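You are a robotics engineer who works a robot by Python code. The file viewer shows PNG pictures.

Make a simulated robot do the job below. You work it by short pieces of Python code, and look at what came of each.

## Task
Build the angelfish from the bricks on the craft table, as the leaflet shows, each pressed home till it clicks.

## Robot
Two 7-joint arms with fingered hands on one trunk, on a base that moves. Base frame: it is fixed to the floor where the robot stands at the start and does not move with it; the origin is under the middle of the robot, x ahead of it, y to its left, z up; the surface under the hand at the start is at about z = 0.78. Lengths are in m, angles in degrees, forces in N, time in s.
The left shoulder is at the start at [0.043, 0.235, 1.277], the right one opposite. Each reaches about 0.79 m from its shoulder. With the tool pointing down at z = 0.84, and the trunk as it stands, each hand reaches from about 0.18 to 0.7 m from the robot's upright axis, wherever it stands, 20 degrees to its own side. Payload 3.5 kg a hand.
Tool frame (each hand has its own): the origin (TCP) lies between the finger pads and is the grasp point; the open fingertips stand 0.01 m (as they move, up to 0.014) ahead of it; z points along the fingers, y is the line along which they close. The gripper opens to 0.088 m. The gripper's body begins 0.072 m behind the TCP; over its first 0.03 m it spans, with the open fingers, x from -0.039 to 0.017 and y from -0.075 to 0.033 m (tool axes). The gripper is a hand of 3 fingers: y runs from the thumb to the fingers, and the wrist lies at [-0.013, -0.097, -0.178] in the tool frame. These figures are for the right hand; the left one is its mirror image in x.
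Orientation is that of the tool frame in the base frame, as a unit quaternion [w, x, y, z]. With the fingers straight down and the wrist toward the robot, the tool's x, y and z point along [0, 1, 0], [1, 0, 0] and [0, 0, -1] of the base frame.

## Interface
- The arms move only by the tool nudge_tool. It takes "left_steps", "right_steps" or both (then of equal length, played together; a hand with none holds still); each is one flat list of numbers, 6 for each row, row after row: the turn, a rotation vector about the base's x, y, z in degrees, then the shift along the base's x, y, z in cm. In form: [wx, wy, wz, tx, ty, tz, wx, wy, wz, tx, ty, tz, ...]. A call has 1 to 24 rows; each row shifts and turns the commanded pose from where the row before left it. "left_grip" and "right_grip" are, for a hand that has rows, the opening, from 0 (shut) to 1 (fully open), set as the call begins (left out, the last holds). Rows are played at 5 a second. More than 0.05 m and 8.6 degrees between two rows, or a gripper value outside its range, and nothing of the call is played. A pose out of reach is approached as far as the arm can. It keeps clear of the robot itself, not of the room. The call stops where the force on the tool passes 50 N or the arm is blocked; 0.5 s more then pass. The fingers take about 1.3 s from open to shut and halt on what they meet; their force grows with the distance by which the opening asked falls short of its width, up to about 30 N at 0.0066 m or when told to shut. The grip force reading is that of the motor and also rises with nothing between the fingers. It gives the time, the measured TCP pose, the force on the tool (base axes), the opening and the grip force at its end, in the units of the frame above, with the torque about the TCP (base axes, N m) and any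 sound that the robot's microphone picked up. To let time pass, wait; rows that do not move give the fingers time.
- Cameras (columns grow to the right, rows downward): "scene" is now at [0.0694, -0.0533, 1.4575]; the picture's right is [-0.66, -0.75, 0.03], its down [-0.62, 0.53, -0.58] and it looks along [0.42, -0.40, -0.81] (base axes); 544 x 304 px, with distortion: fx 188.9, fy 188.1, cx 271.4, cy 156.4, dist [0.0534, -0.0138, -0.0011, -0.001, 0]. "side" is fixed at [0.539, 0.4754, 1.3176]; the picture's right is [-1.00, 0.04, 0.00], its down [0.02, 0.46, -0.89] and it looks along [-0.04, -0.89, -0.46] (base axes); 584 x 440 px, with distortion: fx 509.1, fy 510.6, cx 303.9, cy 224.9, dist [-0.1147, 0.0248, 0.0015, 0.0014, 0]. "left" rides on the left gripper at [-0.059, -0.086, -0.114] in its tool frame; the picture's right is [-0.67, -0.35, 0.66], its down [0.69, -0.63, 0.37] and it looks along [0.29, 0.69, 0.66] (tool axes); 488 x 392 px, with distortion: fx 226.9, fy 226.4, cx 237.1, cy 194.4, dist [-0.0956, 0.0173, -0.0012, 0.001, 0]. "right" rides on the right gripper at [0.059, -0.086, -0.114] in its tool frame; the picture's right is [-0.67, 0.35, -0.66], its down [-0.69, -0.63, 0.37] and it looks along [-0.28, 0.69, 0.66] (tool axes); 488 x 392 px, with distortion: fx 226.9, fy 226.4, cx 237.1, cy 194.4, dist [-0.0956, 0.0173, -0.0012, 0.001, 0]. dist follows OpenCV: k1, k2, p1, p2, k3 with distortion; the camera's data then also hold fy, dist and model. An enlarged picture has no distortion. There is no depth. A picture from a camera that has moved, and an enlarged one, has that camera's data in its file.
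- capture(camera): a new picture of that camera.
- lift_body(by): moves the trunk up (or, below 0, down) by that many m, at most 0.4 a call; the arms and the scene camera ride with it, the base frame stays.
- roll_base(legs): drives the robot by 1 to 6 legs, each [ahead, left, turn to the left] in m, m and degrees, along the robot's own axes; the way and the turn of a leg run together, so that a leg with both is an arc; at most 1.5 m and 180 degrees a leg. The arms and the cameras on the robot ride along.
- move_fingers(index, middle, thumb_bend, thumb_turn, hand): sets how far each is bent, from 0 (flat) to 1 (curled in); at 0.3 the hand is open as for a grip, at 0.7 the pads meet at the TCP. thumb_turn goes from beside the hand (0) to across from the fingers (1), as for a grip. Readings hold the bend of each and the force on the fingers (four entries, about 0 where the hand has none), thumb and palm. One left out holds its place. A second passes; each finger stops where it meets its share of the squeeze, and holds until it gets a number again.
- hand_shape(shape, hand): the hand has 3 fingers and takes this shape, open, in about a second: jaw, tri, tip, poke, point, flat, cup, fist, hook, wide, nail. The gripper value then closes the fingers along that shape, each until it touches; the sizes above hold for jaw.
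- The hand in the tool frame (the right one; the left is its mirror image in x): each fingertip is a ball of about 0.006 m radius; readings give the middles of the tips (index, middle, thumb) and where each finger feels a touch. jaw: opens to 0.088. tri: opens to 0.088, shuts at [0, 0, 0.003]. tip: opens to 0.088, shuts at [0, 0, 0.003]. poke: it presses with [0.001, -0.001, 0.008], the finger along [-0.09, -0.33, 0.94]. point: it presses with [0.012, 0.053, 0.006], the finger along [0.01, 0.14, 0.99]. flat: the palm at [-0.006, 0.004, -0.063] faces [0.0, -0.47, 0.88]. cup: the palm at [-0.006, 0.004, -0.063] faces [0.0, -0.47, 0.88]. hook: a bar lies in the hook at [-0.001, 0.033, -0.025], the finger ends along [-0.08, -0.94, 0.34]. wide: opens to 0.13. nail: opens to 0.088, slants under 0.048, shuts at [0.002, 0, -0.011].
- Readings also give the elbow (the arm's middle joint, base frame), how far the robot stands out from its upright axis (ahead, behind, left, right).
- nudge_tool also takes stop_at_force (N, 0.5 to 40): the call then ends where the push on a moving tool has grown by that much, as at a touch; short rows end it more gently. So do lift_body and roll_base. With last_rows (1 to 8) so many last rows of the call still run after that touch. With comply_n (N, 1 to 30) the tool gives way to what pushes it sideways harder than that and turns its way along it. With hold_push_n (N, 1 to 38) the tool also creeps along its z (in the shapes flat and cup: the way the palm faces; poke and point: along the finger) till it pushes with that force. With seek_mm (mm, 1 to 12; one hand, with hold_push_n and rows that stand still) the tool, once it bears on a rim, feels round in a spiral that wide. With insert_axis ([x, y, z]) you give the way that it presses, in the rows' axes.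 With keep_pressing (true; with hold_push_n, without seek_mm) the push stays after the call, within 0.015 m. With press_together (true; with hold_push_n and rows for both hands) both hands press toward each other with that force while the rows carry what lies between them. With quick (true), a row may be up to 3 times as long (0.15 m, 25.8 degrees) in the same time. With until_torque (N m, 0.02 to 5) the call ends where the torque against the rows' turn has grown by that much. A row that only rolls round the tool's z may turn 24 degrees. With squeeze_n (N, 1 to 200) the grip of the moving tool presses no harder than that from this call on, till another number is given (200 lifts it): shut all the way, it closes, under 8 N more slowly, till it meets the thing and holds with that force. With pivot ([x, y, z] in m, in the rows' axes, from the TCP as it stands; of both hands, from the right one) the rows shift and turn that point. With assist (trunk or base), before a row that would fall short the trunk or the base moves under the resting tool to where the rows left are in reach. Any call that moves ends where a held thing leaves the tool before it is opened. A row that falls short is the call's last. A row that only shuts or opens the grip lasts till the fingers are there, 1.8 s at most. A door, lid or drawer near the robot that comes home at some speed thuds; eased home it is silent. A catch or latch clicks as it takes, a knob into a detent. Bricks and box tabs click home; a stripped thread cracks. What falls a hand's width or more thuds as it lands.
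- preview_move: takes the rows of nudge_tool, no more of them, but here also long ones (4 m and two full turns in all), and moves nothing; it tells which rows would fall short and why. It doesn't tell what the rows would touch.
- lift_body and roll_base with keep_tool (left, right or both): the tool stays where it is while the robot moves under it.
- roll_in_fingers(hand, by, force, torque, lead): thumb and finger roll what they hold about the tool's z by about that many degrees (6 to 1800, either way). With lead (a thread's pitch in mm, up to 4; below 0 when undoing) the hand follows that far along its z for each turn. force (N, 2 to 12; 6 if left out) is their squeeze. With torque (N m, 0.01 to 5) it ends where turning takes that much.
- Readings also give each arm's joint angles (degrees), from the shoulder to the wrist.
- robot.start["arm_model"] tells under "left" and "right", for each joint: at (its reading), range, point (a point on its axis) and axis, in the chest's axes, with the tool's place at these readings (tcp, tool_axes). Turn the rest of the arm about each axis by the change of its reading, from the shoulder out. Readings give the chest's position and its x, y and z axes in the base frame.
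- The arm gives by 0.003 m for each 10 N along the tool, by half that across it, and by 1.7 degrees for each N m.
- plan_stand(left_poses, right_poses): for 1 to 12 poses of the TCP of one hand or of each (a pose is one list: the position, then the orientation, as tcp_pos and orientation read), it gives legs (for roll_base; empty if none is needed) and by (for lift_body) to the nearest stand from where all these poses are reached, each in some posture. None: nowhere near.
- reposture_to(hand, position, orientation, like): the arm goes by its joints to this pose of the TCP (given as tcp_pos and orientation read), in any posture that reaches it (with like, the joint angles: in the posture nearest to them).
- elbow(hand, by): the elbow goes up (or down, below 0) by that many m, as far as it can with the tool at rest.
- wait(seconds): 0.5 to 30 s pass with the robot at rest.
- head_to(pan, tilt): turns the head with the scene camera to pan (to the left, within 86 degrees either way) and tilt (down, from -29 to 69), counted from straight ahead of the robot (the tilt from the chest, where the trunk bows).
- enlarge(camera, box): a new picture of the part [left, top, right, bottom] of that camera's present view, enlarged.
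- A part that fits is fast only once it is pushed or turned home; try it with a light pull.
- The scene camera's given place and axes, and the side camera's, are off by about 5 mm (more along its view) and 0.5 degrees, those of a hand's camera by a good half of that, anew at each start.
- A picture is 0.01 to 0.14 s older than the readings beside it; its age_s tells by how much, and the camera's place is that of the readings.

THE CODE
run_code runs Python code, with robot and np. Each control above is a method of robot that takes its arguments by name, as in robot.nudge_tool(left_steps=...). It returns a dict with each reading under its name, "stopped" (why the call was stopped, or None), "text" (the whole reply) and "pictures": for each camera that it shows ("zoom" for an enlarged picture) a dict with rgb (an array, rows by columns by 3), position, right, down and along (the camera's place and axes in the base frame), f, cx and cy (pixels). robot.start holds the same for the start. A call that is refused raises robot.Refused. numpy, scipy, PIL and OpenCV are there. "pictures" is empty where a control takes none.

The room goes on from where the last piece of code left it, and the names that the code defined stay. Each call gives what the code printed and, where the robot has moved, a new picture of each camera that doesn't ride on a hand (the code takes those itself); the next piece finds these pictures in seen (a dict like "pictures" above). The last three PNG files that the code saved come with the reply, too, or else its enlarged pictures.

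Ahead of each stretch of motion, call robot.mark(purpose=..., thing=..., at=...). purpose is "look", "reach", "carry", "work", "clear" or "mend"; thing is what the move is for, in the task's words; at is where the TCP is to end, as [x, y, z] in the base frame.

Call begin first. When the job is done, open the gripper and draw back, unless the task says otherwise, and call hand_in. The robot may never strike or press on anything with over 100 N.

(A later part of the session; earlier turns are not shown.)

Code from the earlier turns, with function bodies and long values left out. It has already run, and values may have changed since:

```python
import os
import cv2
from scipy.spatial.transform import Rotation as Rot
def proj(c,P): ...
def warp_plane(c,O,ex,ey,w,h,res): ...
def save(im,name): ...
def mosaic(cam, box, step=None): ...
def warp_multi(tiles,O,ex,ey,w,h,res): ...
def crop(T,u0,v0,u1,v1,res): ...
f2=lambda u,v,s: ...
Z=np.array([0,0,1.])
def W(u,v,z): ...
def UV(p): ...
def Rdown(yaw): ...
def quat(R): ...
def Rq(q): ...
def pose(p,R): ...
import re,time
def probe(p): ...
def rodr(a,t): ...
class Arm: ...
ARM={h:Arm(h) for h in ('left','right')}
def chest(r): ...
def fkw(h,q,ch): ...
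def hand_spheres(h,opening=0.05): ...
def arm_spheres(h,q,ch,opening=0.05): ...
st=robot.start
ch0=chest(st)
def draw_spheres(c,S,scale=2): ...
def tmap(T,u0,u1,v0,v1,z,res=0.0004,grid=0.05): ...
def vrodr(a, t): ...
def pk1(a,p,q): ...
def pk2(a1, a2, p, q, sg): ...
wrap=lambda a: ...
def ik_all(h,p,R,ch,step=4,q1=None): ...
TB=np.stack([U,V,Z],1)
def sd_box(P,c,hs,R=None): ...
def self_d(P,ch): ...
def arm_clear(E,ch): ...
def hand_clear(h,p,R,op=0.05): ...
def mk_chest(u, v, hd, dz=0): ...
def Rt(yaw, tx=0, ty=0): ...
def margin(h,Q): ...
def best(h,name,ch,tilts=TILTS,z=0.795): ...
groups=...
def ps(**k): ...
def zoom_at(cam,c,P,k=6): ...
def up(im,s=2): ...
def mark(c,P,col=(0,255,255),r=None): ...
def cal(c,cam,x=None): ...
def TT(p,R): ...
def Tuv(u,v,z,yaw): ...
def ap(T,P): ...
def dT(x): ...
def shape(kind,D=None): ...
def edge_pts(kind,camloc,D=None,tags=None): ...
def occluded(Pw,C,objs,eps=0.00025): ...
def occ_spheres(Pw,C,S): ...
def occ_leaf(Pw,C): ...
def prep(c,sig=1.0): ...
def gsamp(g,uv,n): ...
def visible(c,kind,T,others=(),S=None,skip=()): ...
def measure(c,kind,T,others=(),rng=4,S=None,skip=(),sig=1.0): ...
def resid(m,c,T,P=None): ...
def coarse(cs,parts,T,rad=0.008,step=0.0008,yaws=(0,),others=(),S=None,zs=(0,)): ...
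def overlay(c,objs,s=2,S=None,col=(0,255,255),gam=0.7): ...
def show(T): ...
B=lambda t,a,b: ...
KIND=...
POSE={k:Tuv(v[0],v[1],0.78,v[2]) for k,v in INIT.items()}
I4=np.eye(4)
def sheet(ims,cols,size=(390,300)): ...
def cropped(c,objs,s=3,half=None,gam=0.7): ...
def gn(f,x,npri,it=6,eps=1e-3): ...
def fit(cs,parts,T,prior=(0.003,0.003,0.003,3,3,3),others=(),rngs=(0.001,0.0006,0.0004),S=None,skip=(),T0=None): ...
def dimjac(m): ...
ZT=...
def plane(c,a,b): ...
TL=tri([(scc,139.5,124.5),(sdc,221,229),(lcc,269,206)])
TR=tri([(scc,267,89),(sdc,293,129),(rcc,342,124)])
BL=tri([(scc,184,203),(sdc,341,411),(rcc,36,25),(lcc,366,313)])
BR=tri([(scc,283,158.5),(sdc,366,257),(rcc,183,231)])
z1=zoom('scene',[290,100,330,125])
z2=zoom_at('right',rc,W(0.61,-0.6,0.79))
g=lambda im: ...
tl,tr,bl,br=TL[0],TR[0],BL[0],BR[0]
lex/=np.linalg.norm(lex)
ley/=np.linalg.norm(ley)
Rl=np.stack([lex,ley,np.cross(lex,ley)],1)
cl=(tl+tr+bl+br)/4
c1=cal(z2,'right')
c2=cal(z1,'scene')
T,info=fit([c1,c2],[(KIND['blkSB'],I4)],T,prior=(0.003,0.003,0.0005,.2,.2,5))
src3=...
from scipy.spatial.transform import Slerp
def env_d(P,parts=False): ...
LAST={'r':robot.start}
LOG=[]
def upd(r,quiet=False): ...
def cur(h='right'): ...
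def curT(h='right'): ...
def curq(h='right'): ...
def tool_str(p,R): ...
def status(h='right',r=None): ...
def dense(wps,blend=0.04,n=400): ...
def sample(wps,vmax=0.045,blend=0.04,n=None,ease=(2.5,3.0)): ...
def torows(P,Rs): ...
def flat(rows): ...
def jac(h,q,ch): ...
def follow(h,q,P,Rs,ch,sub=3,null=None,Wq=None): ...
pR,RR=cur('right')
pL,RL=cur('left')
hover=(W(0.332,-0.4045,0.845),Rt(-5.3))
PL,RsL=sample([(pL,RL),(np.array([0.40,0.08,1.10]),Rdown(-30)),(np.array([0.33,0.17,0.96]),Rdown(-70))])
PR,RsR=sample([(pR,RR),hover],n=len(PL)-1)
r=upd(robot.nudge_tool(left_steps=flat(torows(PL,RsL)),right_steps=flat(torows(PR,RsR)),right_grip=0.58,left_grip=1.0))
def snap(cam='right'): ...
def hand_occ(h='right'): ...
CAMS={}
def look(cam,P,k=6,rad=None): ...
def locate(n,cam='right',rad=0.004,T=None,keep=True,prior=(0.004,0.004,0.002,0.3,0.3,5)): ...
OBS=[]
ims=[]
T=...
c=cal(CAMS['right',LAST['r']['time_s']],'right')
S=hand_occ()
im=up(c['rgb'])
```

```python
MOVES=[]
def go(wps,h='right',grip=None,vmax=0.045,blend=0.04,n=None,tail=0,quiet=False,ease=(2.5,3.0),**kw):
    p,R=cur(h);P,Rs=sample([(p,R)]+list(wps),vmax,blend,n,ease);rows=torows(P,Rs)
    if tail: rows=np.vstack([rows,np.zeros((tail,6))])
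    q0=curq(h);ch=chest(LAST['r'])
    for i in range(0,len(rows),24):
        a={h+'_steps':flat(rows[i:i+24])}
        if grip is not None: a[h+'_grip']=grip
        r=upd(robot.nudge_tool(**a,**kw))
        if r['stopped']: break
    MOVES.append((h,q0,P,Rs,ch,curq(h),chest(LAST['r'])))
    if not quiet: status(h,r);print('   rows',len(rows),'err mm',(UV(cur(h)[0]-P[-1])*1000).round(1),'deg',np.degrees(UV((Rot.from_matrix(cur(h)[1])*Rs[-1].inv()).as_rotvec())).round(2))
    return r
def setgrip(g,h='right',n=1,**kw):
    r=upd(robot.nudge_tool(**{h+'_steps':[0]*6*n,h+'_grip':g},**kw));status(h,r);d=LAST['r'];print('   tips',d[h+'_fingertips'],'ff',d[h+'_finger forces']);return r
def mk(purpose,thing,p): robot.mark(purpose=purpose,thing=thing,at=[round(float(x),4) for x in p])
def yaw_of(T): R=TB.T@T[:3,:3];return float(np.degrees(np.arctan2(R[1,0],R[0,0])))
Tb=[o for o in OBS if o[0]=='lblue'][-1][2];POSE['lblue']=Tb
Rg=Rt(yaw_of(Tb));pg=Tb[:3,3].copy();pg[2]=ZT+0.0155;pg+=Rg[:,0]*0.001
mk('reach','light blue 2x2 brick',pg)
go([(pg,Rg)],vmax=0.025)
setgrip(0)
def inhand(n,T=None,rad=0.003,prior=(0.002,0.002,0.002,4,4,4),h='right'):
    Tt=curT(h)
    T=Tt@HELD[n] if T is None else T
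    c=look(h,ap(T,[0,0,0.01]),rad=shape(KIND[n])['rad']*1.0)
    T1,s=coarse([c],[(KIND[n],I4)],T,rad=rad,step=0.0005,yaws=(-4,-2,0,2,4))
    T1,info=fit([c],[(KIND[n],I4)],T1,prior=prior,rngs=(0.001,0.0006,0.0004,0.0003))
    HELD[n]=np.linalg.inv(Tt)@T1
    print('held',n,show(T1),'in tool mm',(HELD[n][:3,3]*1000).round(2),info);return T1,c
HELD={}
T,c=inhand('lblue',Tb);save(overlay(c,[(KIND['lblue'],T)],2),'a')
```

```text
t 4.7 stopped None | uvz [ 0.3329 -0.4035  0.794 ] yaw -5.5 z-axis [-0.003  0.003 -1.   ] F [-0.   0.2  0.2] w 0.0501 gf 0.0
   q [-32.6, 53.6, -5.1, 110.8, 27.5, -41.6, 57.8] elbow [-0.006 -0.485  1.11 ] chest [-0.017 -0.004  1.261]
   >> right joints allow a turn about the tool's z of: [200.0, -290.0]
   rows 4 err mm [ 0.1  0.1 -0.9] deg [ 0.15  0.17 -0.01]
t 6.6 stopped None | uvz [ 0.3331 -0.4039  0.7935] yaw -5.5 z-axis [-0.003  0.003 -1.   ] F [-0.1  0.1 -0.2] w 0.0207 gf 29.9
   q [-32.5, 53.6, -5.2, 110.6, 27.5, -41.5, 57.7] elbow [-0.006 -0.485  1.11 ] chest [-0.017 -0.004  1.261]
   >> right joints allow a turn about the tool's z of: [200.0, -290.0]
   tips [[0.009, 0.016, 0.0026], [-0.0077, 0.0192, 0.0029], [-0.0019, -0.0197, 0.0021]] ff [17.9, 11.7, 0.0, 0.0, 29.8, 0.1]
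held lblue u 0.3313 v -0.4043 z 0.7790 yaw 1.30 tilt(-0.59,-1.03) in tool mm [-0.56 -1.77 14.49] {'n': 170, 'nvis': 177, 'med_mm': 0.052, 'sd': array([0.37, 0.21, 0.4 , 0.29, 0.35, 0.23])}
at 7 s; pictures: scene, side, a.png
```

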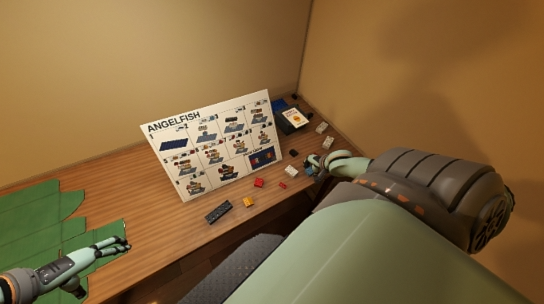

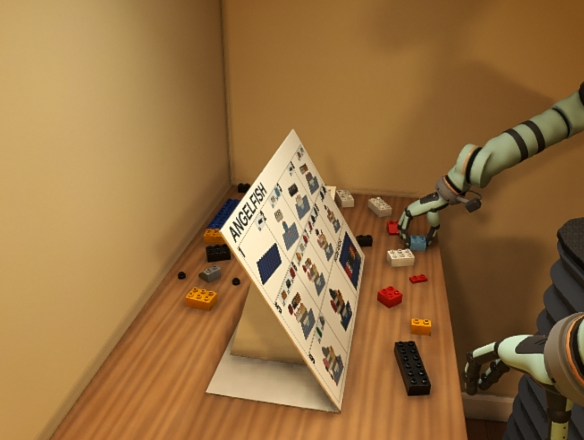

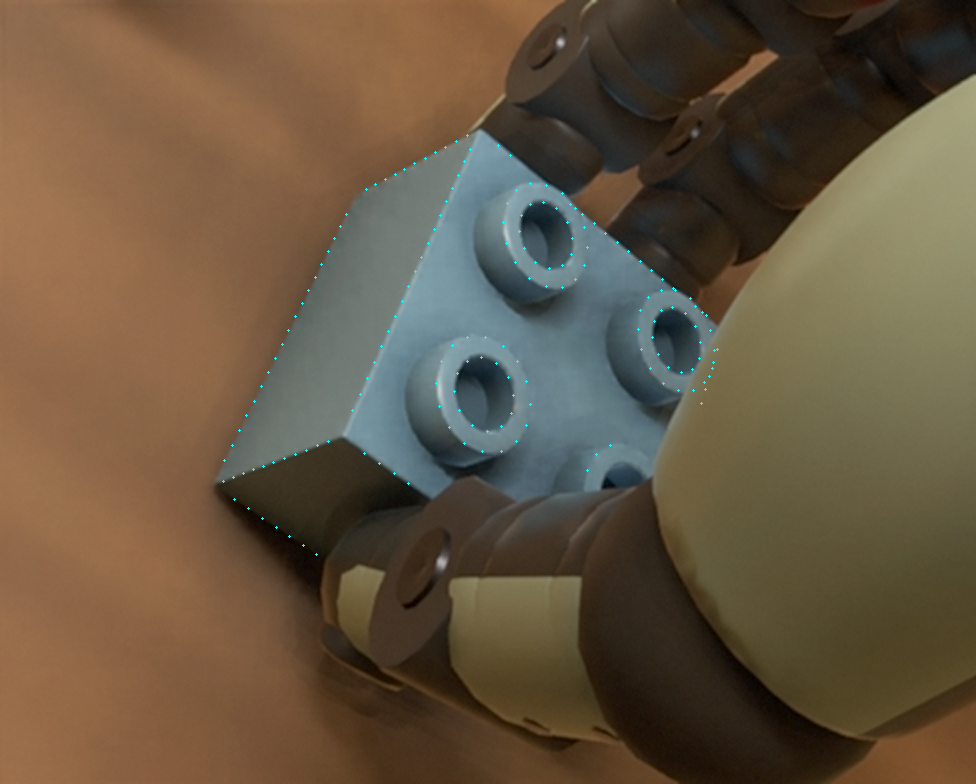

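```python
def uvy(n): p=UV(POSE[n][:3,3]);return p[0],p[1],yaw_of(POSE[n])
G={}
for n in KIND:
    u,v,y=uvy(n);t,nx,ny=KIND[n]
    ys=list(range(-180,180,20)) if t in('round','rplate') else [y+90,y-90]+([y,y+180] if n in('red4','blk2') else [])
    if n=='redP': ys=[y,y+180]
    G[n]=(u,v,[round(float(wrap(a))) for a in ys])
SITE=(0.365,0.13)
G['site0']=(*SITE,[0]);G['site180']=(*SITE,[180])
TILTS=[(0,0),(0,10),(0,-10),(0,20),(0,-20),(10,0),(-10,0),(10,10),(10,-10),(-10,10),(-10,-10)]
res=[]
for hd in (35,50,65,80):
    for v in (-0.05,-0.12,-0.19,-0.26):
        for u,dz in ((0.055,0),(0.08,-0.1)):
            ch=mk_chest(u,v,hd,dz);f_=lambda n,**k:(lambda b:int(1000*b[0]) if b[0]>-1 else -99)(best('right',n,ch,**k))
            print(hd,v,dz,'cor',[f_(n) for n in groups['cor']],'corner',[f_(n) for n in groups['corner']],'front',min(f_(n) for n in groups['front'][1:]),'site',[f_(n,tilts=[(0,0)],z=z) for n,z in (('site0',0.82),('site0',0.96),('site180',0.9),('site180',0.96))])
ch=mk_chest(0.07,-0.17,60,-0.05)
for n in G: print(n,G[n][2][:4],best('right',n,ch))
```

```text
35 -0.05 0 cor [-6, -17, -6, -9, -4, -10] corner [38, -99, 19, 24] front 28 site [40, 40, 40, 40]
35 -0.05 -0.1 cor [8, 15, 13, 11, 12, 1] corner [38, 8, 19, 29] front 28 site [40, 40, 40, 40]
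35 -0.12 0 cor [-12, -15, -8, -8, -5, -10] corner [38, -99, 19, 24] front 28 site [40, 40, 40, 40]
35 -0.12 -0.1 cor [8, 15, 20, 13, 13, 6] corner [38, 12, 19, 29] front 28 site [40, 40, 40, 40]
35 -0.19 0 cor [-31, -24, -13, -13, -8, -10] corner [38, 12, 19, 29] front 28 site [40, 40, -99, 40]
35 -0.19 -0.1 cor [6, 15, 20, 12, 23, 23] corner [38, 12, 19, 29] front 26 site [40, 40, 40, 40]
35 -0.26 0 cor [-35, 15, -31, -30, -1, -4] corner [38, 12, 19, 29] front 28 site [-99, 40, -99, -99]
35 -0.26 -0.1 cor [-7, 15, 20, 14, 23, 23] corner [38, 12, 19, 29] front 7 site [14, 40, -99, -99]
50 -0.05 0 cor [9, 9, 14, 15, 15, 3] corner [38, -99, 19, 18] front 28 site [40, 40, 40, 40]
50 -0.05 -0.1 cor [12, 15, 20, 16, 22, 11] corner [38, 8, 19, 29] front 28 site [40, 40, 40, 40]
50 -0.12 0 cor [12, 10, 14, 16, 21, 7] corner [38, -99, 19, 29] front 28 site [40, 40, 40, 40]
50 -0.12 -0.1 cor [12, 15, 23, 17, 27, 18] corner [38, 12, 19, 29] front 25 site [40, 40, 40, 40]
50 -0.19 0 cor [8, 15, 20, 16, 22, 7] corner [38, 12, 19, 29] front 28 site [40, 40, 40, 40]
50 -0.19 -0.1 cor [12, 15, 25, 22, 30, 23] corner [38, 12, 19, 29] front 28 site [40, 40, 40, 40]
50 -0.26 0 cor [-6, 15, 20, 14, 17, 7] corner [38, 12, 19, 29] front 28 site [40, 40, -99, 40]
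50 -0.26 -0.1 cor [12, 15, 20, 25, 30, 23] corner [38, 12, 19, 29] front 17 site [40, 40, 40, 40]
65 -0.05 0 cor [12, 10, 25, 16, 22, 7] corner [29, -99, 19, 6] front 25 site [40, 32, 40, 40]
65 -0.05 -0.1 cor [16, 13, 28, 26, 30, 23] corner [38, -99, 19, 29] front 23 site [40, 7, 40, 40]
65 -0.12 0 cor [12, 10, 27, 22, 28, 11] corner [38, -99, 19, 29] front 28 site [40, 40, 40, 40]
65 -0.12 -0.1 cor [16, 15, 28, 26, 30, 23] corner [38, 12, 19, 29] front 25 site [40, 40, 40, 40]
65 -0.19 0 cor [12, 15, 27, 26, 30, 21] corner [38, 12, 19, 29] front 28 site [40, 40, 40, 40]
65 -0.19 -0.1 cor [14, 15, 28, 26, 30, 23] corner [38, 12, 19, 29] front 16 site [40, 40, 40, 40]
65 -0.26 0 cor [12, 15, 25, 26, 30, 23] corner [38, 12, 19, 29] front 28 site [40, 40, 40, 40]
65 -0.26 -0.1 cor [12, 15, 28, 26, 30, 23] corner [38, 12, 19, 29] front 28 site [40, 40, 40, 40]
80 -0.05 0 cor [15, 10, 27, 19, 22, 2] corner [-20, -99, -2, -99] front -99 site [40, -99, 40, 40]
80 -0.05 -0.1 cor [19, 10, 28, 26, 30, 19] corner [33, -99, 19, 18] front 25 site [15, -99, 40, 31]
80 -0.12 0 cor [13, 10, 28, 22, 28, 7] corner [38, -99, 19, 18] front 28 site [40, 38, 40, 40]
80 -0.12 -0.1 cor [19, 15, 29, 26, 30, 23] corner [38, 8, 19, 29] front 20 site [40, 13, 40, 40]
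80 -0.19 0 cor [12, 15, 28, 26, 30, 23] corner [38, -99, 19, 29] front 28 site [40, 40, 40, 40]
80 -0.19 -0.1 cor [19, 15, 30, 26, 30, 23] corner [38, 12, 19, 29] front 15 site [40, 40, 40, 40]
80 -0.26 0 cor [12, 15, 28, 26, 30, 23] corner [38, 12, 19, 29] front 28 site [40, 40, 40, 40]
80 -0.26 -0.1 cor [17, 15, 31, 26, 30, 23] corner [38, 12, 19, 29] front 14 site [40, 40, 40, 40]
lblue [84, -96] (np.float64(0.04), 84, 0, 0, np.float64(0.116), np.float64(0.108), array([115., 136., 132., 115., -98., -50., 149.]))
plate [-2, 178] (np.float64(0.038), -2, 0, 0, np.float64(0.062), np.float64(0.038), array([-50.,  60.,  19.,  78.,  59., -28.,  51.]))
whiteA [28, -152] (np.float64(0.04), -152, 0, 0, np.float64(0.064), np.float64(0.052), array([ -55.,   16.,   45.,  106.,   98., -148., -142.]))
whiteB [19, -161] (np.float64(0.028), -161, 0, 0, np.float64(0.062), np.float64(0.028), array([ -55.,   42.,   35.,   80.,  107., -125., -150.]))
blk6 [12, -168] (np.float64(0.04), 12, 0, 0, np.float64(0.042), np.float64(0.071), array([   5.,   25.,  -52.,  124.,   40., -148.,  156.]))
orA [80, -100] (np.float64(0.012), 80, 0, 10, np.float64(0.024), np.float64(0.016), array([  45.,   85., -102.,   70., -155.,  -38.,  -92.]))
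orB [96, -84] (np.float64(0.015), 96, 0, -20, np.float64(0.044), np.float64(0.023), array([ -30.,   61.,   18.,   60.,  140.,  -61., -100.]))
blk3 [114, -66] (np.float64(0.028), -66, 0, -10, np.float64(0.033), np.float64(0.032), array([  60.,   84., -119.,   79.,  105.,  -71.,  156.]))
red4 [133, -47, 43, -137] (np.float64(0.036), -47, 0, -10, np.float64(0.046), np.float64(0.041), array([  70.,   49., -127.,  132.,   94.,  -96., -120.]))
orS [-1, 179] (np.float64(0.04), 179, 0, 0, np.float64(0.047), np.float64(0.059), array([ -15.,   21.,   -7.,  124.,  112., -142.,  -39.]))
wh3 [106, -74] (np.float64(0.04), 106, 0, 0, np.float64(0.09), np.float64(0.073), array([ -55.,   -7.,   39.,  128.,  106., -108.,  -63.]))
redS [-167, 13] (np.float64(0.04), -167, 0, 0, np.float64(0.055), np.float64(0.055), array([  20.,   -7.,  120.,  121.,   14., -153.,  159.]))
redP [25, -155] (np.float64(0.039), -155, 0, 0, np.float64(0.06), np.float64(0.043), array([ -35.,   42.,  -10.,  134.,  108., -130.,  -71.]))
blkSA [12, -168] (np.float64(0.04), 12, 0, 0, np.float64(0.126), np.float64(0.046), array([120., 134., 135., 124., 107.,  75., -46.]))
blk2 [95, -85, 5, -175] (np.float64(0.012), 5, 0, -20, np.float64(0.039), np.float64(0.02), array([-45.,  65.,   8.,  51.,  82., -15.,   7.]))
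blkSB [105, -75] (np.float64(0.019), -75, 10, 0, np.float64(0.064), np.float64(0.027), array([-55.,  37.,  41.,  88.,  61., -82., 116.]))
rp1 [-180, -160, -140, -120] (np.float64(0.026), 80, 0, -20, np.float64(0.035), np.float64(0.034), array([  50.,   90., -118.,   77.,   71.,   26.,   -5.]))
rp2 [-180, -160, -140, -120] (np.float64(0.03), 100, 0, 10, np.float64(0.034), np.float64(0.041), array([  40.,   90., -103.,   73., -155.,  -53., -105.]))
grey [56, -124] (np.float64(0.023), 56, 0, 20, np.float64(0.031), np.float64(0.034), array([  35.,   90., -105.,   68., -127.,  -45.,  -92.]))
grA [-180, -160, -140, -120] (np.float64(0.04), -180, 0, 0, np.float64(0.067), np.float64(0.064), array([  15.,    7.,  135.,  111.,    4., -145.,  148.]))
grB [-180, -160, -140, -120] (np.float64(0.029), -100, 0, 0, np.float64(0.072), np.float64(0.029), array([-40.,  61.,  18.,  65.,  76., -94., 151.]))
site0 [0] (np.float64(0.04), 0, 0, 0, np.float64(0.084), np.float64(0.078), array([  25.,    6.,  -43.,   91.,   43., -148.,  160.]))
site180 [180] (np.float64(0.04), 180, 0, 0, np.float64(0.05), np.float64(0.042), array([  30.,   11.,  -15.,   75.,  101., -128.,  -47.]))
at 7 s; pictures: none, as the robot has not moved
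```

```python
h,q0,P,Rs,ch,q1,ch1=MOVES[0];Q,e=follow(h,q0,P,Rs,ch);print(Q[-1].round(1),q1)
src4=r'''
def bfk(h,Q,ch):
    a=ARM[h];N=len(Q);R=np.tile(ch[1],(N,1,1));t=np.tile(ch[0],(N,1));P=np.zeros((N,7,3));A=np.zeros((N,7,3));d=np.radians(Q-a.q0)
    for i in range(7):
        P[:,i]=R@a.P[i]+t;A[:,i]=R@a.A[i];R=R@vrodr(a.A[i],d[:,i]);t=P[:,i]-R@a.P[i]
    return R@a.tcp+t,R@a.R0,P,A
def rlog(M):
    v=np.stack([M[:,2,1]-M[:,1,2],M[:,0,2]-M[:,2,0],M[:,1,0]-M[:,0,1]],1)/2;s=np.linalg.norm(v,axis=1);c=(np.trace(M,axis1=1,axis2=2)-1)/2
    return v*(np.arctan2(s,c)/np.maximum(s,1e-9))[:,None]
def bfollow(h,Q0,P,Rm,ch,it=2,lim=8):
    """P (N,M,3), Rm (N,M,3,3); min-norm tracking, joints stiffen near limits"""
    Q=np.array(Q0,float);rg=ARM[h].rng;out=[];errs=[]
    for m in range(P.shape[1]):
        for k in range(it):
            p,R,J0,A=bfk(h,Q,ch);e=np.c_[P[:,m]-p,rlog(Rm[:,m]@R.transpose(0,2,1))]
            J=np.concatenate([np.cross(A,p[:,None]-J0),A],2).transpose(0,2,1)
            Wt=np.ones_like(Q)
            for rep in range(2):
                JW=J*Wt[:,None];dq=np.degrees((JW.transpose(0,2,1)@np.linalg.solve(JW@J.transpose(0,2,1)+2e-5*np.eye(6),e[...,None]))[...,0])
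                mg=np.where(dq>0,rg[:,1]-Q,Q-rg[:,0]);Wt=np.clip(mg/lim,0.01,1)**2
                if (Wt==1).all(): break
            dq*=np.minimum(1,15/np.maximum(np.abs(dq).max(1),1e-9))[:,None]
            Q=np.clip(Q+dq,rg[:,0],rg[:,1])
        out.append(Q.copy());errs.append(np.linalg.norm(e[:,:3],axis=1)+0.1*np.linalg.norm(e[:,3:],axis=1))
    return np.stack(out,1),np.stack(errs,1)
def bclear(h,Q,ch,op=0.05,extra=None):
    sh=Q.shape[:-1];Qf=Q.reshape(-1,7);p,R,P,A=bfk(h,Qf,ch);H=hand_spheres(h,op)
    X=np.einsum('nij,kj->nki',R,H[:,:3])+p[:,None];hc=env_d(X)-H[:,3]
    c,s=arm_clear(P[:,[1,3,5]],ch);s=np.minimum(s,(self_d(X,ch)-H[:,3]).min(1))
    hc=np.minimum(hc[:,:9].min(1)+0.015,hc[:,9:].min(1))
    return c.reshape(sh),hc.reshape(sh),s.reshape(sh),margin(h,Qf).reshape(sh)
def upath(way,M=40,blend=0.05):
    """way: rows (u,v,z,yaw,tx,ty), yaw unwrapped"""
    way=np.array(way,float);seg=np.maximum(np.linalg.norm(np.diff(way[:,:3],axis=0),axis=1),np.linalg.norm(np.diff(way[:,3:],axis=0),axis=1)/8.6*0.05)+1e-6
    s=np.r_[0,np.cumsum(seg)];n=200;t=np.linspace(0,s[-1],n);X=np.stack([np.interp(t,s,way[:,i]) for i in range(6)],1)
    k=min(int(blend/s[-1]*n),n//3)
    if k>0 and len(way)>2:
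        Xe=np.vstack([2*X[0]-X[k:0:-1],X,2*X[-1]-X[-2:-k-2:-1]]);w=np.hanning(2*k+3)[1:-1];w/=w.sum();X=np.stack([np.convolve(Xe[:,i],w,'valid') for i in range(6)],1)
    ti=np.linspace(0,n-1,M);X=np.stack([np.interp(ti,np.arange(n),X[:,i]) for i in range(6)],1)
    R=vrodr(Z,np.radians(X[:,3]))@Rt(0)@vrodr(np.array([1.,0,0]),np.radians(X[:,4]))@vrodr(np.array([0,1.,0]),np.radians(X[:,5]))
    return X[:,:3]@TB.T,R,s[-1]
def toway(p,R):
    a=Rot.from_matrix(Rt(0).T@R).as_euler('ZXY',degrees=True);return np.r_[UV(p),-a[0],a[1],a[2]]
def fromway(w): return W(*w[:3]),Rt(*w[3:])
'''
open('mot2.py','w').write(src4);exec(src4)
print(toway(W(.3,.1,.9),Rt(130,7,-15)),np.abs(upath([[.3,.1,.9,0,0,0],[.3,.1,.9,130,7,-15]])[1][-1]-Rt(130,7,-15)).max())
Q,e=bfollow('right',[st['right_joint angles']],PR[None],RsR.as_matrix()[None],ch0,it=3);print(Q[0,-1].round(1),MOVES[0][1])
```

```text
[-32.2  53.7  -5.6 110.   27.3 -41.1  57.8] [-32.6  53.6  -5.1 110.8  27.5 -41.6  57.8]
[  0.3   0.1   0.9 130.    7.  -15. ] 1.1102230246251565e-16
[-37.5  66.1  -3.6 119.2  28.  -43.5  70.9] [-38.3  59.9   1.1 119.9  33.3 -46.2  61.4]
at 7 s; pictures: none, as the robot has not moved
```

```python
src5=r'''
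PI=0.016;HB=0.0192;HP=0.0064
# name: (col centre, row centre, level in bricks)
TGT=dict(lblue=(4.5,2.5,0),whiteA=(4.5,2.5,1),blk6=(4.5,2.5,2),whiteB=(2.5,2.5,3),orA=(6,2.5,3),orB=(7,2.5,4),blk3=(4,2.5,4),red4=(0.5,2.5,4),
 redS=(0.5,2.5,5),wh3=(4,2.5,5),orS=(6.5,2.5,5),redP=(8,2.5,5),blk2=(3,2.5,6),blkSA=(4.5,2.5,6),blkSB=(3.5,2.5,7),rp1=(6,2,6),rp2=(6,3,6),grey=(8.5,0.5,0),grB=(0,0,0),grA=(0,0,1))
def Tloc(n):
    c,r,l=TGT[n];return TT([(c-4.5)*PI,(r-2.5)*PI,HP+l*HB],rodr(Z,np.pi/2 if n in('redP','blk2') else 0))
rng_=np.random.default_rng(0)
def leg_cost(Q,E,P,ch,L,ends=None,ztop=0,h='right'):
    c,hc,s,m=bclear(h,Q,ch)
    pen=lambda x,a,k:k*np.maximum(a-x,0).max(1)**1+0.5*k*np.maximum(a-x,0).mean(1)
    cost=pen(c,0.04,40)+pen(hc,0.028,40)+pen(s,0.02,25)+pen(m,14,0.05)+pen(Q[...,3],25,0.04)+60*np.maximum(E.max(1)-0.002,0)+L*0.6+np.abs(np.diff(Q,axis=1)).max(2).sum(1)*0.001
    if ends is not None:
        Pu=P@TB
        for e in ends:
            d=np.linalg.norm(Pu[...,:2]-e[:,None,:2],axis=2);need=e[:,None,2]+np.clip((d-0.004)*4,0,0.035)
            cost+=30*(np.maximum(need-Pu[...,2],0)*(d<0.07)).max(1)
        d=sd_box(Pu[...,:2],np.array(SITE),np.array([0.07,0.07]));free=np.all([np.linalg.norm(Pu[...,:2]-e[:,None,:2],axis=2)>0.05 for e in ends],0)
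        cost+=30*(np.maximum(ztop+0.035-Pu[...,2],0)*(d<0.04)*free).max(1)
    return cost,np.c_[c.min(1)*1000,hc.min(1)*1000,s.min(1)*1000,m.min(1),E.max(1)*1000]
def rand_way(a,b):
    """a -> b with random vias; one end may be behind the leaflet or in the corner"""
    flip=a[0]>b[0]
    if flip: a,b=b,a
    r=rng_.uniform;a1=a.copy();a1[2]+=r(0.045,0.09);b1=b.copy();m=a+(b-a)*r(0.35,0.7);f=r(0.2,1.0);m[3:]=a[3:]+(b[3:]-a[3:])*f
    if b[0]>0.62 and b[1]>-0.40:
        b1[2]=r(0.87,1.08);b1[0]+=r(-0.015,0.01)*(b1[2]-0.8)/0.2;b1[1]+=r(-0.03,0.05)*(b1[2]-0.8)/0.2
        m[0]=r(0.5,0.72);m[1]=r(b[1]-0.05,0.2);m[2]=r(max(b1[2],0.95),1.15)
    elif b[0]>0.56:
        b1[2]=r(0.88,0.96);b1[0]-=r(0,0.02);m[0]=r(0.36,0.52);m[1]=r(-0.55,-0.38);m[2]=r(0.9,1.02)
    else:
        b1[2]+=r(0.045,0.09);m[0]+=r(-0.06,0.05);m[2]=r(0.86,max(a1[2],b1[2])+0.05)
    w=[a,a1,m,b1,b]
    return np.array(w[::-1] if flip else w)
def sim_legs(Q0,ways,ch,ztop=0,M=44,h='right'):
    pp=[upath(w,M) for w in ways];P=np.array([p[0] for p in pp]);Rm=np.array([p[1] for p in pp]);L=np.array([p[2] for p in pp])
    Q,E=bfollow(h,Q0,P,Rm,ch);cost,info=leg_cost(Q,E,P,ch,L,[np.array([w[0] for w in ways]),np.array([w[-1] for w in ways])],ztop,h)
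    return Q,cost,info
def near_yaw(y,ref):
    y=ref+wrap(y-ref)
    return y if abs(y-ref)<110 or rng_.random()<0.6 else y-360*np.sign(y-ref)
def diverse(cost,Q,K,d=12):
    out=[]
    for i in np.argsort(cost):
        if all(np.abs(Q[i]-Q[j]).max()>d for j in out): out.append(i)
        if len(out)==K: break
    return out
def options(n,psi):
    t=KIND[n][0];u,v,y=uvy(n);o=[]
    if t in('round','rplate'): o=[(a,b) for a in range(-180,180,20) for b in ((psi,psi+180) if t=='rplate' else (psi,psi-45,psi-90))]
    elif t=='slope': o=[(y+90,psi),(y-90,psi+180)]
    elif n in('redP','blk2'): o=[(y+a,psi+b) for a in(0,180) for b in(0,180)]
    else: o=[(y+a,psi+b) for a in((90,-90,0,180) if n=='red4' else (90,-90)) for b in(0,180)]
    tl_=[(0,0)] if u<0.5 else [(0,0),(0,10),(0,-10),(0,20),(0,-20),(10,0),(10,10),(10,-10),(0,-27)]
    out=[]
    for a,b in o:
        for tx,ty in tl_:
            hc=hand_clear('right',W(u,v,0.795),Rt(a,tx,ty))
            if min(hc[:9].min()+0.015,hc[9:].min())>0.008: out.append((a,b,tx,ty))
    return out
def cycle(beam,n,ch,psi,ztop,N=400,K=10):
    u,v,_=uvy(n);op=options(n,psi);Tp=Tuv(*SITE,ZT,psi-90)@Tloc(n);pl=UV(Tp[:3,3])+[0,0,0.0155]
    cand=[]
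    for i in range(N):
        b=beam[rng_.integers(len(beam))];o=op[rng_.integers(len(op))]
        cand.append((b,o,rand_way(b['w'],np.array([u,v,0.795,near_yaw(o[0],b['w'][3]),o[2],o[3]]))))
    Q,c,info=sim_legs([x[0]['q'] for x in cand],[x[2] for x in cand],ch,ztop);c1=c+[0.01*(abs(x[1][3])+2*abs(x[1][2])) for x in cand];tot=c1+[x[0]['c'] for x in cand]
    top=diverse(tot,np.c_[Q[:,-1],[x[1][1] for x in cand]],16);c2=[]
    for i in range(N):
        j=top[i%len(top)];w=cand[j][2][-1];o=cand[j][1];c2.append((j,rand_way(w,np.r_[pl,near_yaw(o[1],w[3]),o[2],o[3]])))
    Q2,cc,info2=sim_legs([Q[j,-1] for j,_ in c2],[w for _,w in c2],ch,ztop);tot2=cc+[tot[j] for j,_ in c2]
    return [dict(q=Q2[i,-1],w=c2[i][1][-1],c=tot2[i],hist=cand[c2[i][0]][0]['hist']+[(n,c1[c2[i][0]]+cc[i],cand[c2[i][0]][2],c2[i][1],Q[c2[i][0],-1],Q2[i,-1],info[c2[i][0]],info2[i])]) for i in diverse(tot2,Q2[:,-1],K)]
def phist(b):
    for n,c,w1,w2,qa,qb,i1,i2 in b['hist']: print('  %-6s c%.2f pick y%4.0f t%s place y%4.0f'%(n,c,w1[-1][3],w1[-1][4:].astype(int),w2[-1][3]),qa.round().astype(int),qb.round().astype(int),i1.round().astype(int),i2.round().astype(int))
'''
open('plan.py','w').write(src5);exec(src5)
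ORDER='whiteA blk6 whiteB orA orB blk3 red4 redS wh3 orS redP blkSA blk2 blkSB rp1 rp2 grey grB grA'.split()
def run_seq(stand,psi,order=ORDER,N=300):
    ch=mk_chest(*stand);w0=np.array([*SITE,0.80,psi,0,0]);Q,E=ik_all('right',*fromway(w0),ch,step=8);c,s=arm_clear(E,ch);ok=(c>0.03)&(s>0.02)&(margin('right',Q)>10)
    beam=[dict(q=q,w=w0,c=0,hist=[]) for q in Q[ok]];zt=0.81
    for n in order:
        beam=cycle(beam,n,ch,psi,zt,N);zt=max(zt,ZT+HP+(TGT[n][2]+1)*HB)
    return beam[0]
t0=time.time();SITE=(0.38,0.16)
b=run_seq((0.075,-0.19,50,-0.1),45);print(b['c'],time.time()-t0);phist(b)
print(os.cpu_count())
```

```text
177.2926437696269 57.49662160873413
  whiteA c8.16 pick y-152 t[0 0] place y  45 [  25  115 -113  120  -88   42   -3] [  97   21 -115   97 -151   71  -77] [ 20  -9 114   3   4] [ 23   4 105   2   4]
  blk6   c1.32 pick y  12 t[0 0] place y  45 [  95   20 -122  123 -158  102  -40] [  99   23 -114   99 -150   73  -79] [117  66  48   6   0] [117  66  49   6   0]
  whiteB c6.73 pick y-161 t[10  0] place y-135 [  55  117 -140  100  -63   44  -28] [  86    6  -87   39 -101  112   15] [ 14   1 163   5   7] [ 36  16 141   3   4]
  orA    c5.69 pick y-100 t[10  0] place y-135 [  74   59 -105   62 -107   96  -44] [  84   19  -86   57 -100  108   20] [ 11   6 142  29   1] [ 11  10 176  30   1]
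  orB    c3.16 pick y-264 t[  0 -20] place y-135 [ 33  97 -92  72  12  44  18] [ 78  28 -79  57 -91 110   3] [ 42  18 176  25   5] [ 44  18 199  24   2]
  blk3   c3.78 pick y -66 t[10  0] place y-135 [  77   84 -122   88 -117   68  -58] [  81   13  -72   50 -119  121   16] [ 21  16 199  22   1] [ 21  30 160  21   1]
  red4   c2.66 pick y -47 t[0 0] place y  45 [  86   37 -127  136 -141  100    7] [ 108   14 -114   90 -135   70  -81] [51 35 23  0  3] [57 35 24  2  1]
  redS   c8.52 pick y-167 t[0 0] place y  45 [  68  114 -147  131  -95   46   26] [ 120   10 -124   91 -121   57  -73] [43  0 59  0 34] [43 18 61  0 18]
  wh3    c13.65 pick y -74 t[0 0] place y-135 [  81   43 -147  144 -146   78   47] [  99    2 -131   29  -52  120   -6] [30 42  4  0 72] [29 36 39  0 83]
  orS    c1.85 pick y-181 t[0 0] place y-135 [  98   48 -141  124  -24   15   54] [ 102   12 -128   45  -51  110   -1] [47 54 32  5  1] [47 54 32  4  1]
  redP   c6.02 pick y-155 t[0 0] place y  45 [  88   64 -145  139  -96   30   79] [ 120   27 -131  111 -140   55  -62] [56 38 47  0 14] [56 38 56  0 40]
  blkSA  c27.51 pick y  12 t[0 0] place y  45 [  98  147 -147  136 -164   41 -118] [ 138    3 -146  104 -116   27  -44] [ 22 -23  83   0 126] [ 23 -26  49   0 176]
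  blk2   c23.07 pick y   5 t[  0 -10] place y-135 [  46   95 -144   62  -79  -29 -116] [  97   11 -108   39  -64  112    1] [  8 -26  55   0 157] [  9 -16 151   0  46]
  blkSB  c5.10 pick y -75 t[ 10 -10] place y-135 [  71  114 -147   94 -108   40  -70] [  87   22  -76   61 -100  111   19] [ 32  24 147   0  12] [ 59  24 158   0   3]
  rp1    c4.96 pick y -60 t[10 10] place y-135 [  75   75 -115   78 -121   66  -53] [ 95  18 -95  57 -95 116  24] [ 23  15 180  24   1] [ 23   0 166  20   2]
  rp2    c3.90 pick y-260 t[ 0 10] place y-135 [ 53  87 -96  77 -29  52  73] [  95    3 -111   24  -91  139  -10] [ 19  21 166  29   1] [ 19  29 134  22   1]
  grey   c6.97 pick y-304 t[ 0 20] place y-315 [  52   89 -101   75    2   34   93] [  92   38 -125  114   29  -60  170] [ 29  28 134  22   2] [ 29  17 143   0  24]
  grB    c14.68 pick y-160 t[10 10] place y-315 [  36   97 -107   60  153  -74 -172] [ 69  18 -83  90  64 -87 128] [ 11  16 108   0  68] [ 9 12 92  0  2]
  grA    c29.55 pick y -80 t[0 0] place y -45 [  36   92 -147  144   29  -89 -103] [  95  -20 -124   28  156 -117 -165] [  4  18 -27   0 130] [ 32  25  38   0 148]
2
at 7 s; pictures: none, as the robot has not moved
```

```python
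def site_beam(ch,psi,z=0.86,yaws=(0,),neg=True):
    out=[]
    for y in yaws:
        w0=np.array([*SITE,z,psi+y,0,0]);Q,E=ik_all('right',*fromway(w0),ch,step=6)
        if not len(Q): continue
        c,s=arm_clear(E,ch);ok=(c>0.03)&(s>0.02)&(margin('right',Q)>12)&(Q[:,2]>-100)&(Q[:,5]<0)
        out+=[dict(q=q,w=w0,c=0,hist=[]) for q in Q[ok]]
    return out
t0=time.time()
for stand,psi,site in [((0.08,-0.10,15,-0.1),45,(0.38,0.16)),((0.08,-0.10,30,-0.1),45,(0.38,0.16)),((0.08,-0.10,30,-0.1),90,(0.385,0.165))]:
    SITE=site;ch=mk_chest(*stand);bm=site_beam(ch,psi);print(stand,psi,len(bm),[b['q'].round().astype(int).tolist() for b in bm[::4]])
    if not bm: continue
    for n in 'whiteB blk6 red4 redS wh3 orS blkSA blk2 blkSB grB'.split(): phist(cycle(bm,n,ch,psi,0.87,300)[0])
print(time.time()-t0)
```

```text
(0.08, -0.1, 15, -0.1) 45 10 [[43, -9, -56, 92, 40, -108, 78], [67, 3, -75, 93, 57, -97, 100], [91, 5, -95, 93, 66, -78, 115]]
  whiteB c3.34 pick y 199 t[10 10] place y  45 [  26   87  -55   84  115 -101 -144] [ 79   3 -81  85  72 -79 101] [27 28 87 14  2] [26 27 93 16  2]
  blk6   c1.58 pick y 192 t[0 0] place y  45 [  46    9  -54   84  133 -142  -47] [  45   -6  -60   90   40 -103   81] [39 31 64 16  2] [39 31 48 15  2]
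  red4   c3.03 pick y 133 t[0 0] place y  45 [ 39  63 -64 118 115 -69 -51] [ 81  -6 -81  85  65 -94 110] [17 28 90 17  0] [17 28 71 17  1]
  redS   c1.91 pick y 193 t[0 0] place y  45 [  60   91 -104  114  126  -86 -126] [ 114   -5 -102   87   79  -65  121] [42 50 65 16  2] [41 50 62 14  4]
  wh3    c2.42 pick y 106 t[0 0] place y  45 [ -16   29   13  124  120 -131  -30] [  45  -12  -52   94   43 -116   80] [57 68 32  4  1] [44 68 19  1  1]
  orS    c4.61 pick y 179 t[0 0] place y 225 [ 110   18 -143  109   -9   36   23] [  96  -23  -90   14 -120  146  -33] [47 54 10  4  1] [47 54 47  0 20]
  blkSA  c5.76 pick y  12 t[0 0] place y  45 [-27  30  14 132  55 -79  28] [  47  -11  -51   96   48 -120   83] [51 11 73  0 13] [39  3  8  0  1]
  blk2   c9.26 pick y   5 t[  0 -20] place y 225 [ 42  47  15  25  41 -48 -22] [  95  -23  -59   10  161 -146 -102] [39  2 71  0 25] [39 17 56  0 31]
  blkSB  c12.68 pick y 285 t[ 0 20] place y 225 [  82   84 -142   91 -158   43  -20] [ 104  -23  -90   26 -136  164  -27] [32 18 76  0 55] [31 18 37  0 63]
  grB    c8.66 pick y -40 t[ 10 -10] place y   0 [  77   66 -134   50  119  -38   65] [  95  -23  -99   56  107 -104  150] [35 18 70  0 18] [57 13 46  0 31]
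(0.08, -0.1, 30, -0.1) 45 10 [[37, 2, -50, 104, 42, -119, 89], [61, 16, -71, 105, 59, -109, 113], [85, 20, -93, 106, 66, -90, 128]]
  whiteB c3.86 pick y 199 t[10 10] place y 225 [  74  104 -139   90  123  -61 -162] [  94  -12  -96   36  158 -118  -89] [38 32 74  3  4] [42 32 71  1  2]
  blk6   c2.95 pick y 192 t[0 0] place y 225 [ 75  37 -96 100 135 -74 -77] [  84   -9  -83   29  158 -130  -94] [28 31 82 19  2] [28 31 85  1  1]
  red4   c3.65 pick y 133 t[0 0] place y  45 [ -10   25    2  127  120 -139  -24] [  46   -5  -56   96   47 -123  100] [17 28 32 10  1] [17 28 45  7  1]
  redS   c2.87 pick y 193 t[0 0] place y  45 [  57  107 -118  121  119  -68 -135] [ 88  10 -86  99  74 -98 128] [41 50 77  8  2] [39 50 61  7  3]
  wh3    c6.04 pick y 106 t[0 0] place y  45 [  63  109 -132  132  164  -15 -133] [  41   -1  -48  106   48 -129   94] [54 67 74  0 30] [47 68 34  0 17]
  orS    c2.73 pick y 179 t[0 0] place y 225 [  73   56 -106  123  121  -55  -73] [  82    3  -71   49  160 -143  -75] [43 54 19 14  2] [43 54 19  0 12]
  blkSA  c20.70 pick y  12 t[0 0] place y  45 [  66  110 -146  136  -24  -55  154] [ 124   14 -119  109   73  -55  140] [ 39 -19  64   0  81] [ 40 -28  24   0 133]
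  blk2   c13.80 pick y   5 t[  0 -20] place y 225 [ 10  68  -6  41  75 -39  -7] [  78    3  -59   51  154 -134  -87] [16 -6 21  0 84] [ 10  15 134   3   7]
  blkSB  c26.56 pick y 285 t[10 10] place y 225 [ -66  137  -19   92   49   -3 -172] [ 120   -8 -129   50  -48  104    8] [ 31  14  98   0 122] [ 38  20  75   0 221]
  grB    c9.91 pick y 200 t[10 10] place y  45 [  40   66  -50   18  109 -108 -172] [ 59   8 -77  96  58 -95 116] [14  5 95  0  9] [ 8 15 53  0 11]
(0.08, -0.1, 30, -0.1) 90 6 [[31, -2, -33, 101, 57, -105, 24], [79, 29, -88, 103, 65, -52, 58]]
  whiteB c3.03 pick y 199 t[10 10] place y  90 [  39  106 -100   92  121  -66 -159] [ 79  24 -84  96  86 -59  51] [ 32  30 112   8   1] [ 31  32 126  12   1]
  blk6   c2.69 pick y 192 t[0 0] place y  90 [ 72  37 -93 100 134 -78 -75] [ 86  27 -99 101  59 -42  66] [22 31 84 23  1] [22 31 84 24  1]
  red4   c3.15 pick y 133 t[0 0] place y  90 [ -10   25    1  127  120 -138  -24] [  33    0  -44  108   58 -108   40] [17 28 22 11  1] [17 28 30 10  1]
  redS   c2.12 pick y 193 t[0 0] place y  90 [  54  107 -115  121  119  -68 -135] [ 96  25 -98 111  62 -51  82] [ 43  50 123   9   1] [40 48 71  8  1]
  wh3    c4.27 pick y 106 t[0 0] place y  90 [-42  39  20 130 113 -97 -50] [  44   10  -43  105   68 -101   40] [30 68 22  0  4] [19 68 84  1  1]
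  orS    c2.99 pick y 179 t[0 0] place y 270 [  93   46 -131  122  -59   32   68] [ 107  -15 -129   31  -84  128  -54] [47 54 14  0 10] [47 43 19  8  1]
  blkSA  c8.94 pick y  12 t[0 0] place y  90 [  66  110 -146  136  -24  -55  154] [ 109   29 -111  107   65  -30   74] [38  4 84  0 44] [47  4 87  0 12]
  blk2   c20.61 pick y   5 t[  0 -20] place y  90 [ 12  58  22  41  57 -50 -15] [-66 147  76 136  63 -55  73] [39  9 22  0  6] [ 28   5  48   0 239]
  blkSB  c30.88 pick y 285 t[ 0 20] place y 270 [ -66  114   10   97   40  -41 -172] [ -66  147   83  127  156 -127  -92] [32 16 88  0 31] [ 78  24  52   0 397]
  grB    c9.14 pick y 200 t[10 10] place y  45 [  40   67  -52   18  112 -109 -172] [  49   17  -73  109   56 -102  114] [ 31  19 118   0  16] [ 5 16 51  0  6]
82.68391036987305
at 7 s; pictures: none, as the robot has not moved
```

```python
t0=time.time()
for stand,psi,site in [((0.08,-0.19,50,-0.1),45,(0.38,0.16)),((0.08,-0.19,65,-0.1),45,(0.38,0.16)),((0.08,-0.19,65,-0.1),90,(0.385,0.165)),((0.08,-0.12,65,-0.1),90,(0.385,0.165))]:
    SITE=site;ch=mk_chest(*stand);bm=site_beam(ch,psi);print(stand,psi,len(bm),[b['q'].round().astype(int).tolist() for b in bm[::4]])
    if not bm: continue
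    for n in 'orA orB blk3 rp1 rp2 grey'.split(): phist(cycle(bm,n,ch,psi,0.87,400)[0])
print(time.time()-t0)
```

```text
(0.08, -0.19, 50, -0.1) 45 4 [[37, 5, -39, 100, 39, -123, 96]]
  orA    c4.69 pick y  80 t[10 10] place y  45 [ 49  77 -76  71 139 -48 -30] [  95   36 -107  103   72  -62  130] [ 13  20 179  19   1] [ 13  20 196  24   2]
  orB    c5.30 pick y  96 t[  0 -20] place y  45 [ -9  48  35  73 107 -88 -70] [  72   24  -77   98   83 -131  131] [ 41  -3 126   0  14] [ 39  18 176  25   4]
  blk3   c4.00 pick y -66 t[ 10 -10] place y  45 [  71   82 -112   80  111  -79  149] [ 90  23 -92  90  91 -96 122] [ 32  20 179   5   2] [ 32  20 182  11   3]
  rp1    c4.20 pick y  80 t[  0 -20] place y  45 [ 29  87 -63  82 114 -13 -47] [  94   24  -94  100   95 -114  135] [ 12  29 179  39   2] [ 12  27 172  37   2]
  rp2    c4.83 pick y 100 t[10 10] place y  45 [ 50  87 -86  81 153 -51 -57] [ 101   40 -104  105   82  -64  125] [ 20  19 148   4   2] [ 20  19 195  11   1]
  grey   c4.11 pick y  56 t[10 10] place y  45 [ 49  90 -89  82 143 -28 -23] [  79   41 -102  109   59  -68  134] [ 25  14 166  18   1] [ 25  14 173  21   1]
(0.08, -0.19, 65, -0.1) 45 1 [[79, 46, -93, 116, 72, -101, 148]]
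  orA    c5.77 pick y  80 t[10 10] place y 225 [ 33  97 -79  83 163 -34 -52] [  67   35  -66   75  142 -127  -58] [ 19  20 164   1   2] [ 19  20 217   1   2]
  orB    c8.57 pick y  96 t[  0 -20] place y  45 [  -6   31   81   76   98 -123  -66] [  65   41  -74  113   94 -144  150] [  3   5 136   0  17] [  3  17 158  12   5]
  blk3   c3.56 pick y -66 t[  0 -10] place y  45 [  70   96 -127   91  105  -74  160] [  87   39  -97  110   86 -108  148] [ 37  17 160   4   1] [ 37  17 176   8   1]
  rp1    c3.98 pick y -60 t[10 10] place y  45 [  72   95 -124   91   88  -56  168] [ 85  61 -92 124  78 -83 139] [ 40  15 161   4   1] [ 40  15 171   4   1]
  rp2    c6.13 pick y  80 t[ 0 20] place y 225 [ 29 103 -95  86  10  49  60] [  83   30  -84   58 -115  140   18] [ 34   4 138   0  29] [ 33  25 204  16   1]
  grey   c9.26 pick y  56 t[10 10] place y  45 [  93  115 -147   97  164  -19  -48] [ 69  59 -98 122  55 -77 144] [ 42  32 165   0  42] [ 19  21 150   0  42]
(0.08, -0.19, 65, -0.1) 90 3 [[19, 3, -8, 114, 49, -113, 31]]
  orA    c5.80 pick y  80 t[10 10] place y  90 [ 33  97 -79  83 163 -34 -52] [ 68  60 -80 106  81 -54  61] [ 19  20 190   0   6] [ 19  20 232   1   1]
  orB    c11.48 pick y  96 t[  0 -20] place y  90 [-34  45  48  75 118 -81 -77] [  43   45  -50  118   55 -101   66] [ 37   8 133   0  28] [-44 -20 180  23   2]
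  blk3   c3.75 pick y -66 t[  0 -10] place y  90 [  74   95 -132   91  105  -72  160] [ 72  54 -84 120  58 -78  89] [ 37  28 191   6   2] [ 27  28 165   1   2]
  rp1    c4.04 pick y -60 t[10 10] place y  90 [  76   94 -130   90   88  -54  168] [  90   65 -100  111   89  -45   63] [ 40  15 191   4   2] [ 40  15 195   4   2]
  rp2    c7.51 pick y 240 t[ 10 -10] place y  90 [  64   95 -112   88  141  -78 -167] [ 121   43 -136  111   73  -35   87] [ 44 -20 184   2   3] [ 44   4 187   0   6]
  grey   c10.21 pick y  56 t[10 10] place y  90 [  93  115 -147   97  164  -19  -48] [ 71  63 -97 103  74 -36  56] [ 41  36 191   0  42] [ 10   5 222   0  42]
(0.08, -0.12, 65, -0.1) 90 2 [[67, 67, -89, 131, 48, -63, 92]]
  orA    c6.50 pick y 260 t[10  0] place y 270 [  44   93  -84   89  120  -87 -165] [  77   47  -86   95  138 -114 -104] [ 33 -20 131   2   4] [ 33  10 204   7   1]
  orB    c9.16 pick y  96 t[ 10 -10] place y 270 [   7  102 -101   64   25   64    7] [  69   50  -72   93 -122  125  -16] [ 17 -23 121   0  10] [ 16  -4 220  23   3]
  blk3   c5.20 pick y -66 t[0 0] place y  90 [  78  105 -144   99   84  -58  169] [ 76  67 -95 133  49 -63  97] [ 19  27 130   3   3] [ 19  27 125   3   4]
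  rp1    c4.57 pick y -60 t[0 0] place y  90 [  81   92 -142   87   95  -59  161] [  93   75 -109  135   51  -52   94] [ 43  10 131   3   3] [ 43  10 138   4   2]
  rp2    c4.82 pick y -80 t[  0 -27] place y  90 [  80   85 -144   84  139  -82  152] [  91   58 -105  135   61  -95  107] [ 34  27 129   0  16] [ 39  32 107   2   2]
  grey   c11.74 pick y  56 t[10 10] place y  90 [  93  125 -147   94  164  -27  -52] [ 64  74 -95 116  62 -37  64] [ 40  34 130   0  52] [  9   5 177   0  53]
103.60829544067383
at 7 s; pictures: none, as the robot has not moved
```

```python
t0=time.time()
for stand,psi,site in [((0.055,-0.19,60,0),45,(0.38,0.16)),((0.0,0.0,11,0),45,(0.38,0.16))]:
    SITE=site;ch=mk_chest(*stand);bm=site_beam(ch,psi);print(stand,psi,len(bm),[b['q'].round().astype(int).tolist() for b in bm[::3]])
    if not bm: continue
    for n in ('whiteB blk6 red4 redS wh3 orS blkSA'+(' blk2 blkSB grB orA orB blk3 rp1 rp2 grey' if stand[2]>30 else '')).split(): phist(cycle(bm,n,ch,psi,0.87,400)[0])
print(time.time()-t0)
```

```text
(0.055, -0.19, 60, 0) 45 9 [[19, 6, -28, 97, 16, -100, 78], [37, 28, -55, 98, 40, -102, 110], [55, 36, -79, 98, 50, -95, 128]]
  whiteB c4.17 pick y 199 t[10 10] place y  45 [ -43   25   45   85   78 -123 -150] [ 27  13 -32  92  37 -99  90] [31 32 29  0  3] [39 32 75  5  3]
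  blk6   c0.71 pick y  12 t[0 0] place y  45 [  10   27  -55  112   33 -131  151] [ 37  27 -58  95  37 -98 110] [54 66 17 14  0] [52 66 17 19  0]
  red4   c2.52 pick y  43 t[0 0] place y  45 [-34  51 -35 131  -7 -68  98] [  31    6  -38   89   24 -106   94] [72 33 23  1  0] [76 33 13  3  1]
  redS   c2.80 pick y 193 t[0 0] place y  45 [  28   91 -127  112  -49   16    3] [  85   26 -106   93   68  -83  143] [41 50 73  6  3] [55 50 48  3  3]
  wh3    c2.16 pick y 106 t[0 0] place y 225 [  19   87 -120  120  -76  -47  135] [  85   16 -120   38  -61  103    5] [90 68 62  5  1] [65 68 63  8  2]
  orS    c1.67 pick y 179 t[0 0] place y 225 [  50   66 -103  113  108  -34  -76] [  76   27  -93   50  158 -109 -100] [45 54 45 18  1] [47 54 44  4  0]
  blkSA  c4.07 pick y  12 t[0 0] place y  45 [-51  75 -41 122 -21 -70 162] [  25   11  -31  104   31 -115   89] [65 14 19  0  1] [74 18 19  0  2]
  blk2   c10.31 pick y   5 t[  0 -20] place y 225 [-20  46  50  36  59 -33 -23] [  55   18  -34   53  131 -133  -89] [28  5 61  0 41] [ 13  15 107   1  11]
  blkSB  c6.26 pick y 285 t[10  0] place y 225 [ -20   94  -75   81 -125   15  -22] [  61   20  -48   61 -152  135   11] [ 23  22 106   0  10] [ 42   5 146   2   3]
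  grB    c8.73 pick y 220 t[ 0 10] place y  45 [  11   71 -101   24  -60   76  -59] [ 62  24 -97  87  41 -80 145] [30 13 89  0 20] [30 12 43  6 14]
  orA    c4.38 pick y  80 t[10 10] place y  45 [ 29  70 -64  51 152 -47 -51] [ 67  46 -95 100  55 -67 129] [ 19  18 177  12   2] [ 19  20 197  12   1]
  orB    c3.58 pick y  96 t[  0 -20] place y  45 [ -13   51   27   44  122  -72 -100] [  37   23  -53   96   46 -128  109] [ 31  18 143  33   3] [ 37  18 136  26   5]
  blk3   c2.90 pick y -66 t[10  0] place y  45 [  43   82 -102   73   95  -55  155] [ 68  37 -87  95  67 -86 125] [ 25  35 177  16   1] [ 25  36 205  16   1]
  rp1    c4.34 pick y  60 t[ 10 -10] place y  45 [ 26  78 -73  60 124 -17 -31] [ 79  40 -96 102  80 -93 128] [ 30  10 177  39   3] [ 30  10 208  36   3]
  rp2    c5.12 pick y 100 t[10 10] place y  45 [ 16  77 -56  62 154 -54 -69] [ 51  46 -64 106  63 -88 116] [ 17  19 177   8   2] [ 17  19 211   6   1]
  grey   c5.10 pick y  56 t[10 10] place y  45 [ 13  79 -59  62 155 -30 -44] [ 40  46 -73 101  43 -72 117] [ 20  14 177   9   1] [ 20  14 149   9   2]
(0.0, 0.0, 11, 0) 45 8 [[31, 4, -51, 90, 31, -83, 53], [49, 15, -71, 91, 40, -76, 75], [67, 18, -91, 91, 45, -66, 93]]
  whiteB c2.28 pick y  19 t[  0 -27] place y  45 [ 22  72 -68  50  26   6  37] [  47   -3  -75   80   29 -104   78] [52 27 74 16  2] [52 27 61 12  3]
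  blk6   c0.51 pick y  12 t[0 0] place y  45 [ 21  30 -64 108  21 -91 100] [ 43  12 -67  87  36 -74  68] [141  66  41  24   0] [141  66  41  26   0]
  red4   c0.78 pick y  43 t[0 0] place y  45 [ 34  70 -82 110  15 -29  72] [ 63   9 -85  90  46 -78  94] [135  33 104  18   0] [135  33  92  21   0]
  redS   c1.60 pick y 193 t[0 0] place y  45 [  20   58  -35   64  111 -127 -138] [ 40   1 -60  92  36 -92  70] [49 50 72 23  2] [56 50 49 23  2]
  wh3    c1.05 pick y 106 t[0 0] place y  45 [  3  56 -18  81 122 -90 -77] [ 34   4 -50  95  36 -91  58] [90 68 38 26  1] [90 68 45 18  1]
  orS    c0.61 pick y  -1 t[0 0] place y  45 [ 16  46 -66 119  21 -94 118] [ 50  20 -66  97  47 -80  71] [146  80  22  15   0] [146  80  22  16   0]
  blkSA  c1.09 pick y  12 t[0 0] place y  45 [ 23  82 -73  92   3 -14  97] [ 69  21 -84  99  52 -75  91] [112  29 111  15   1] [112  29 128  14   1]
96.82518315315247
at 7 s; pictures: none, as the robot has not moved
```

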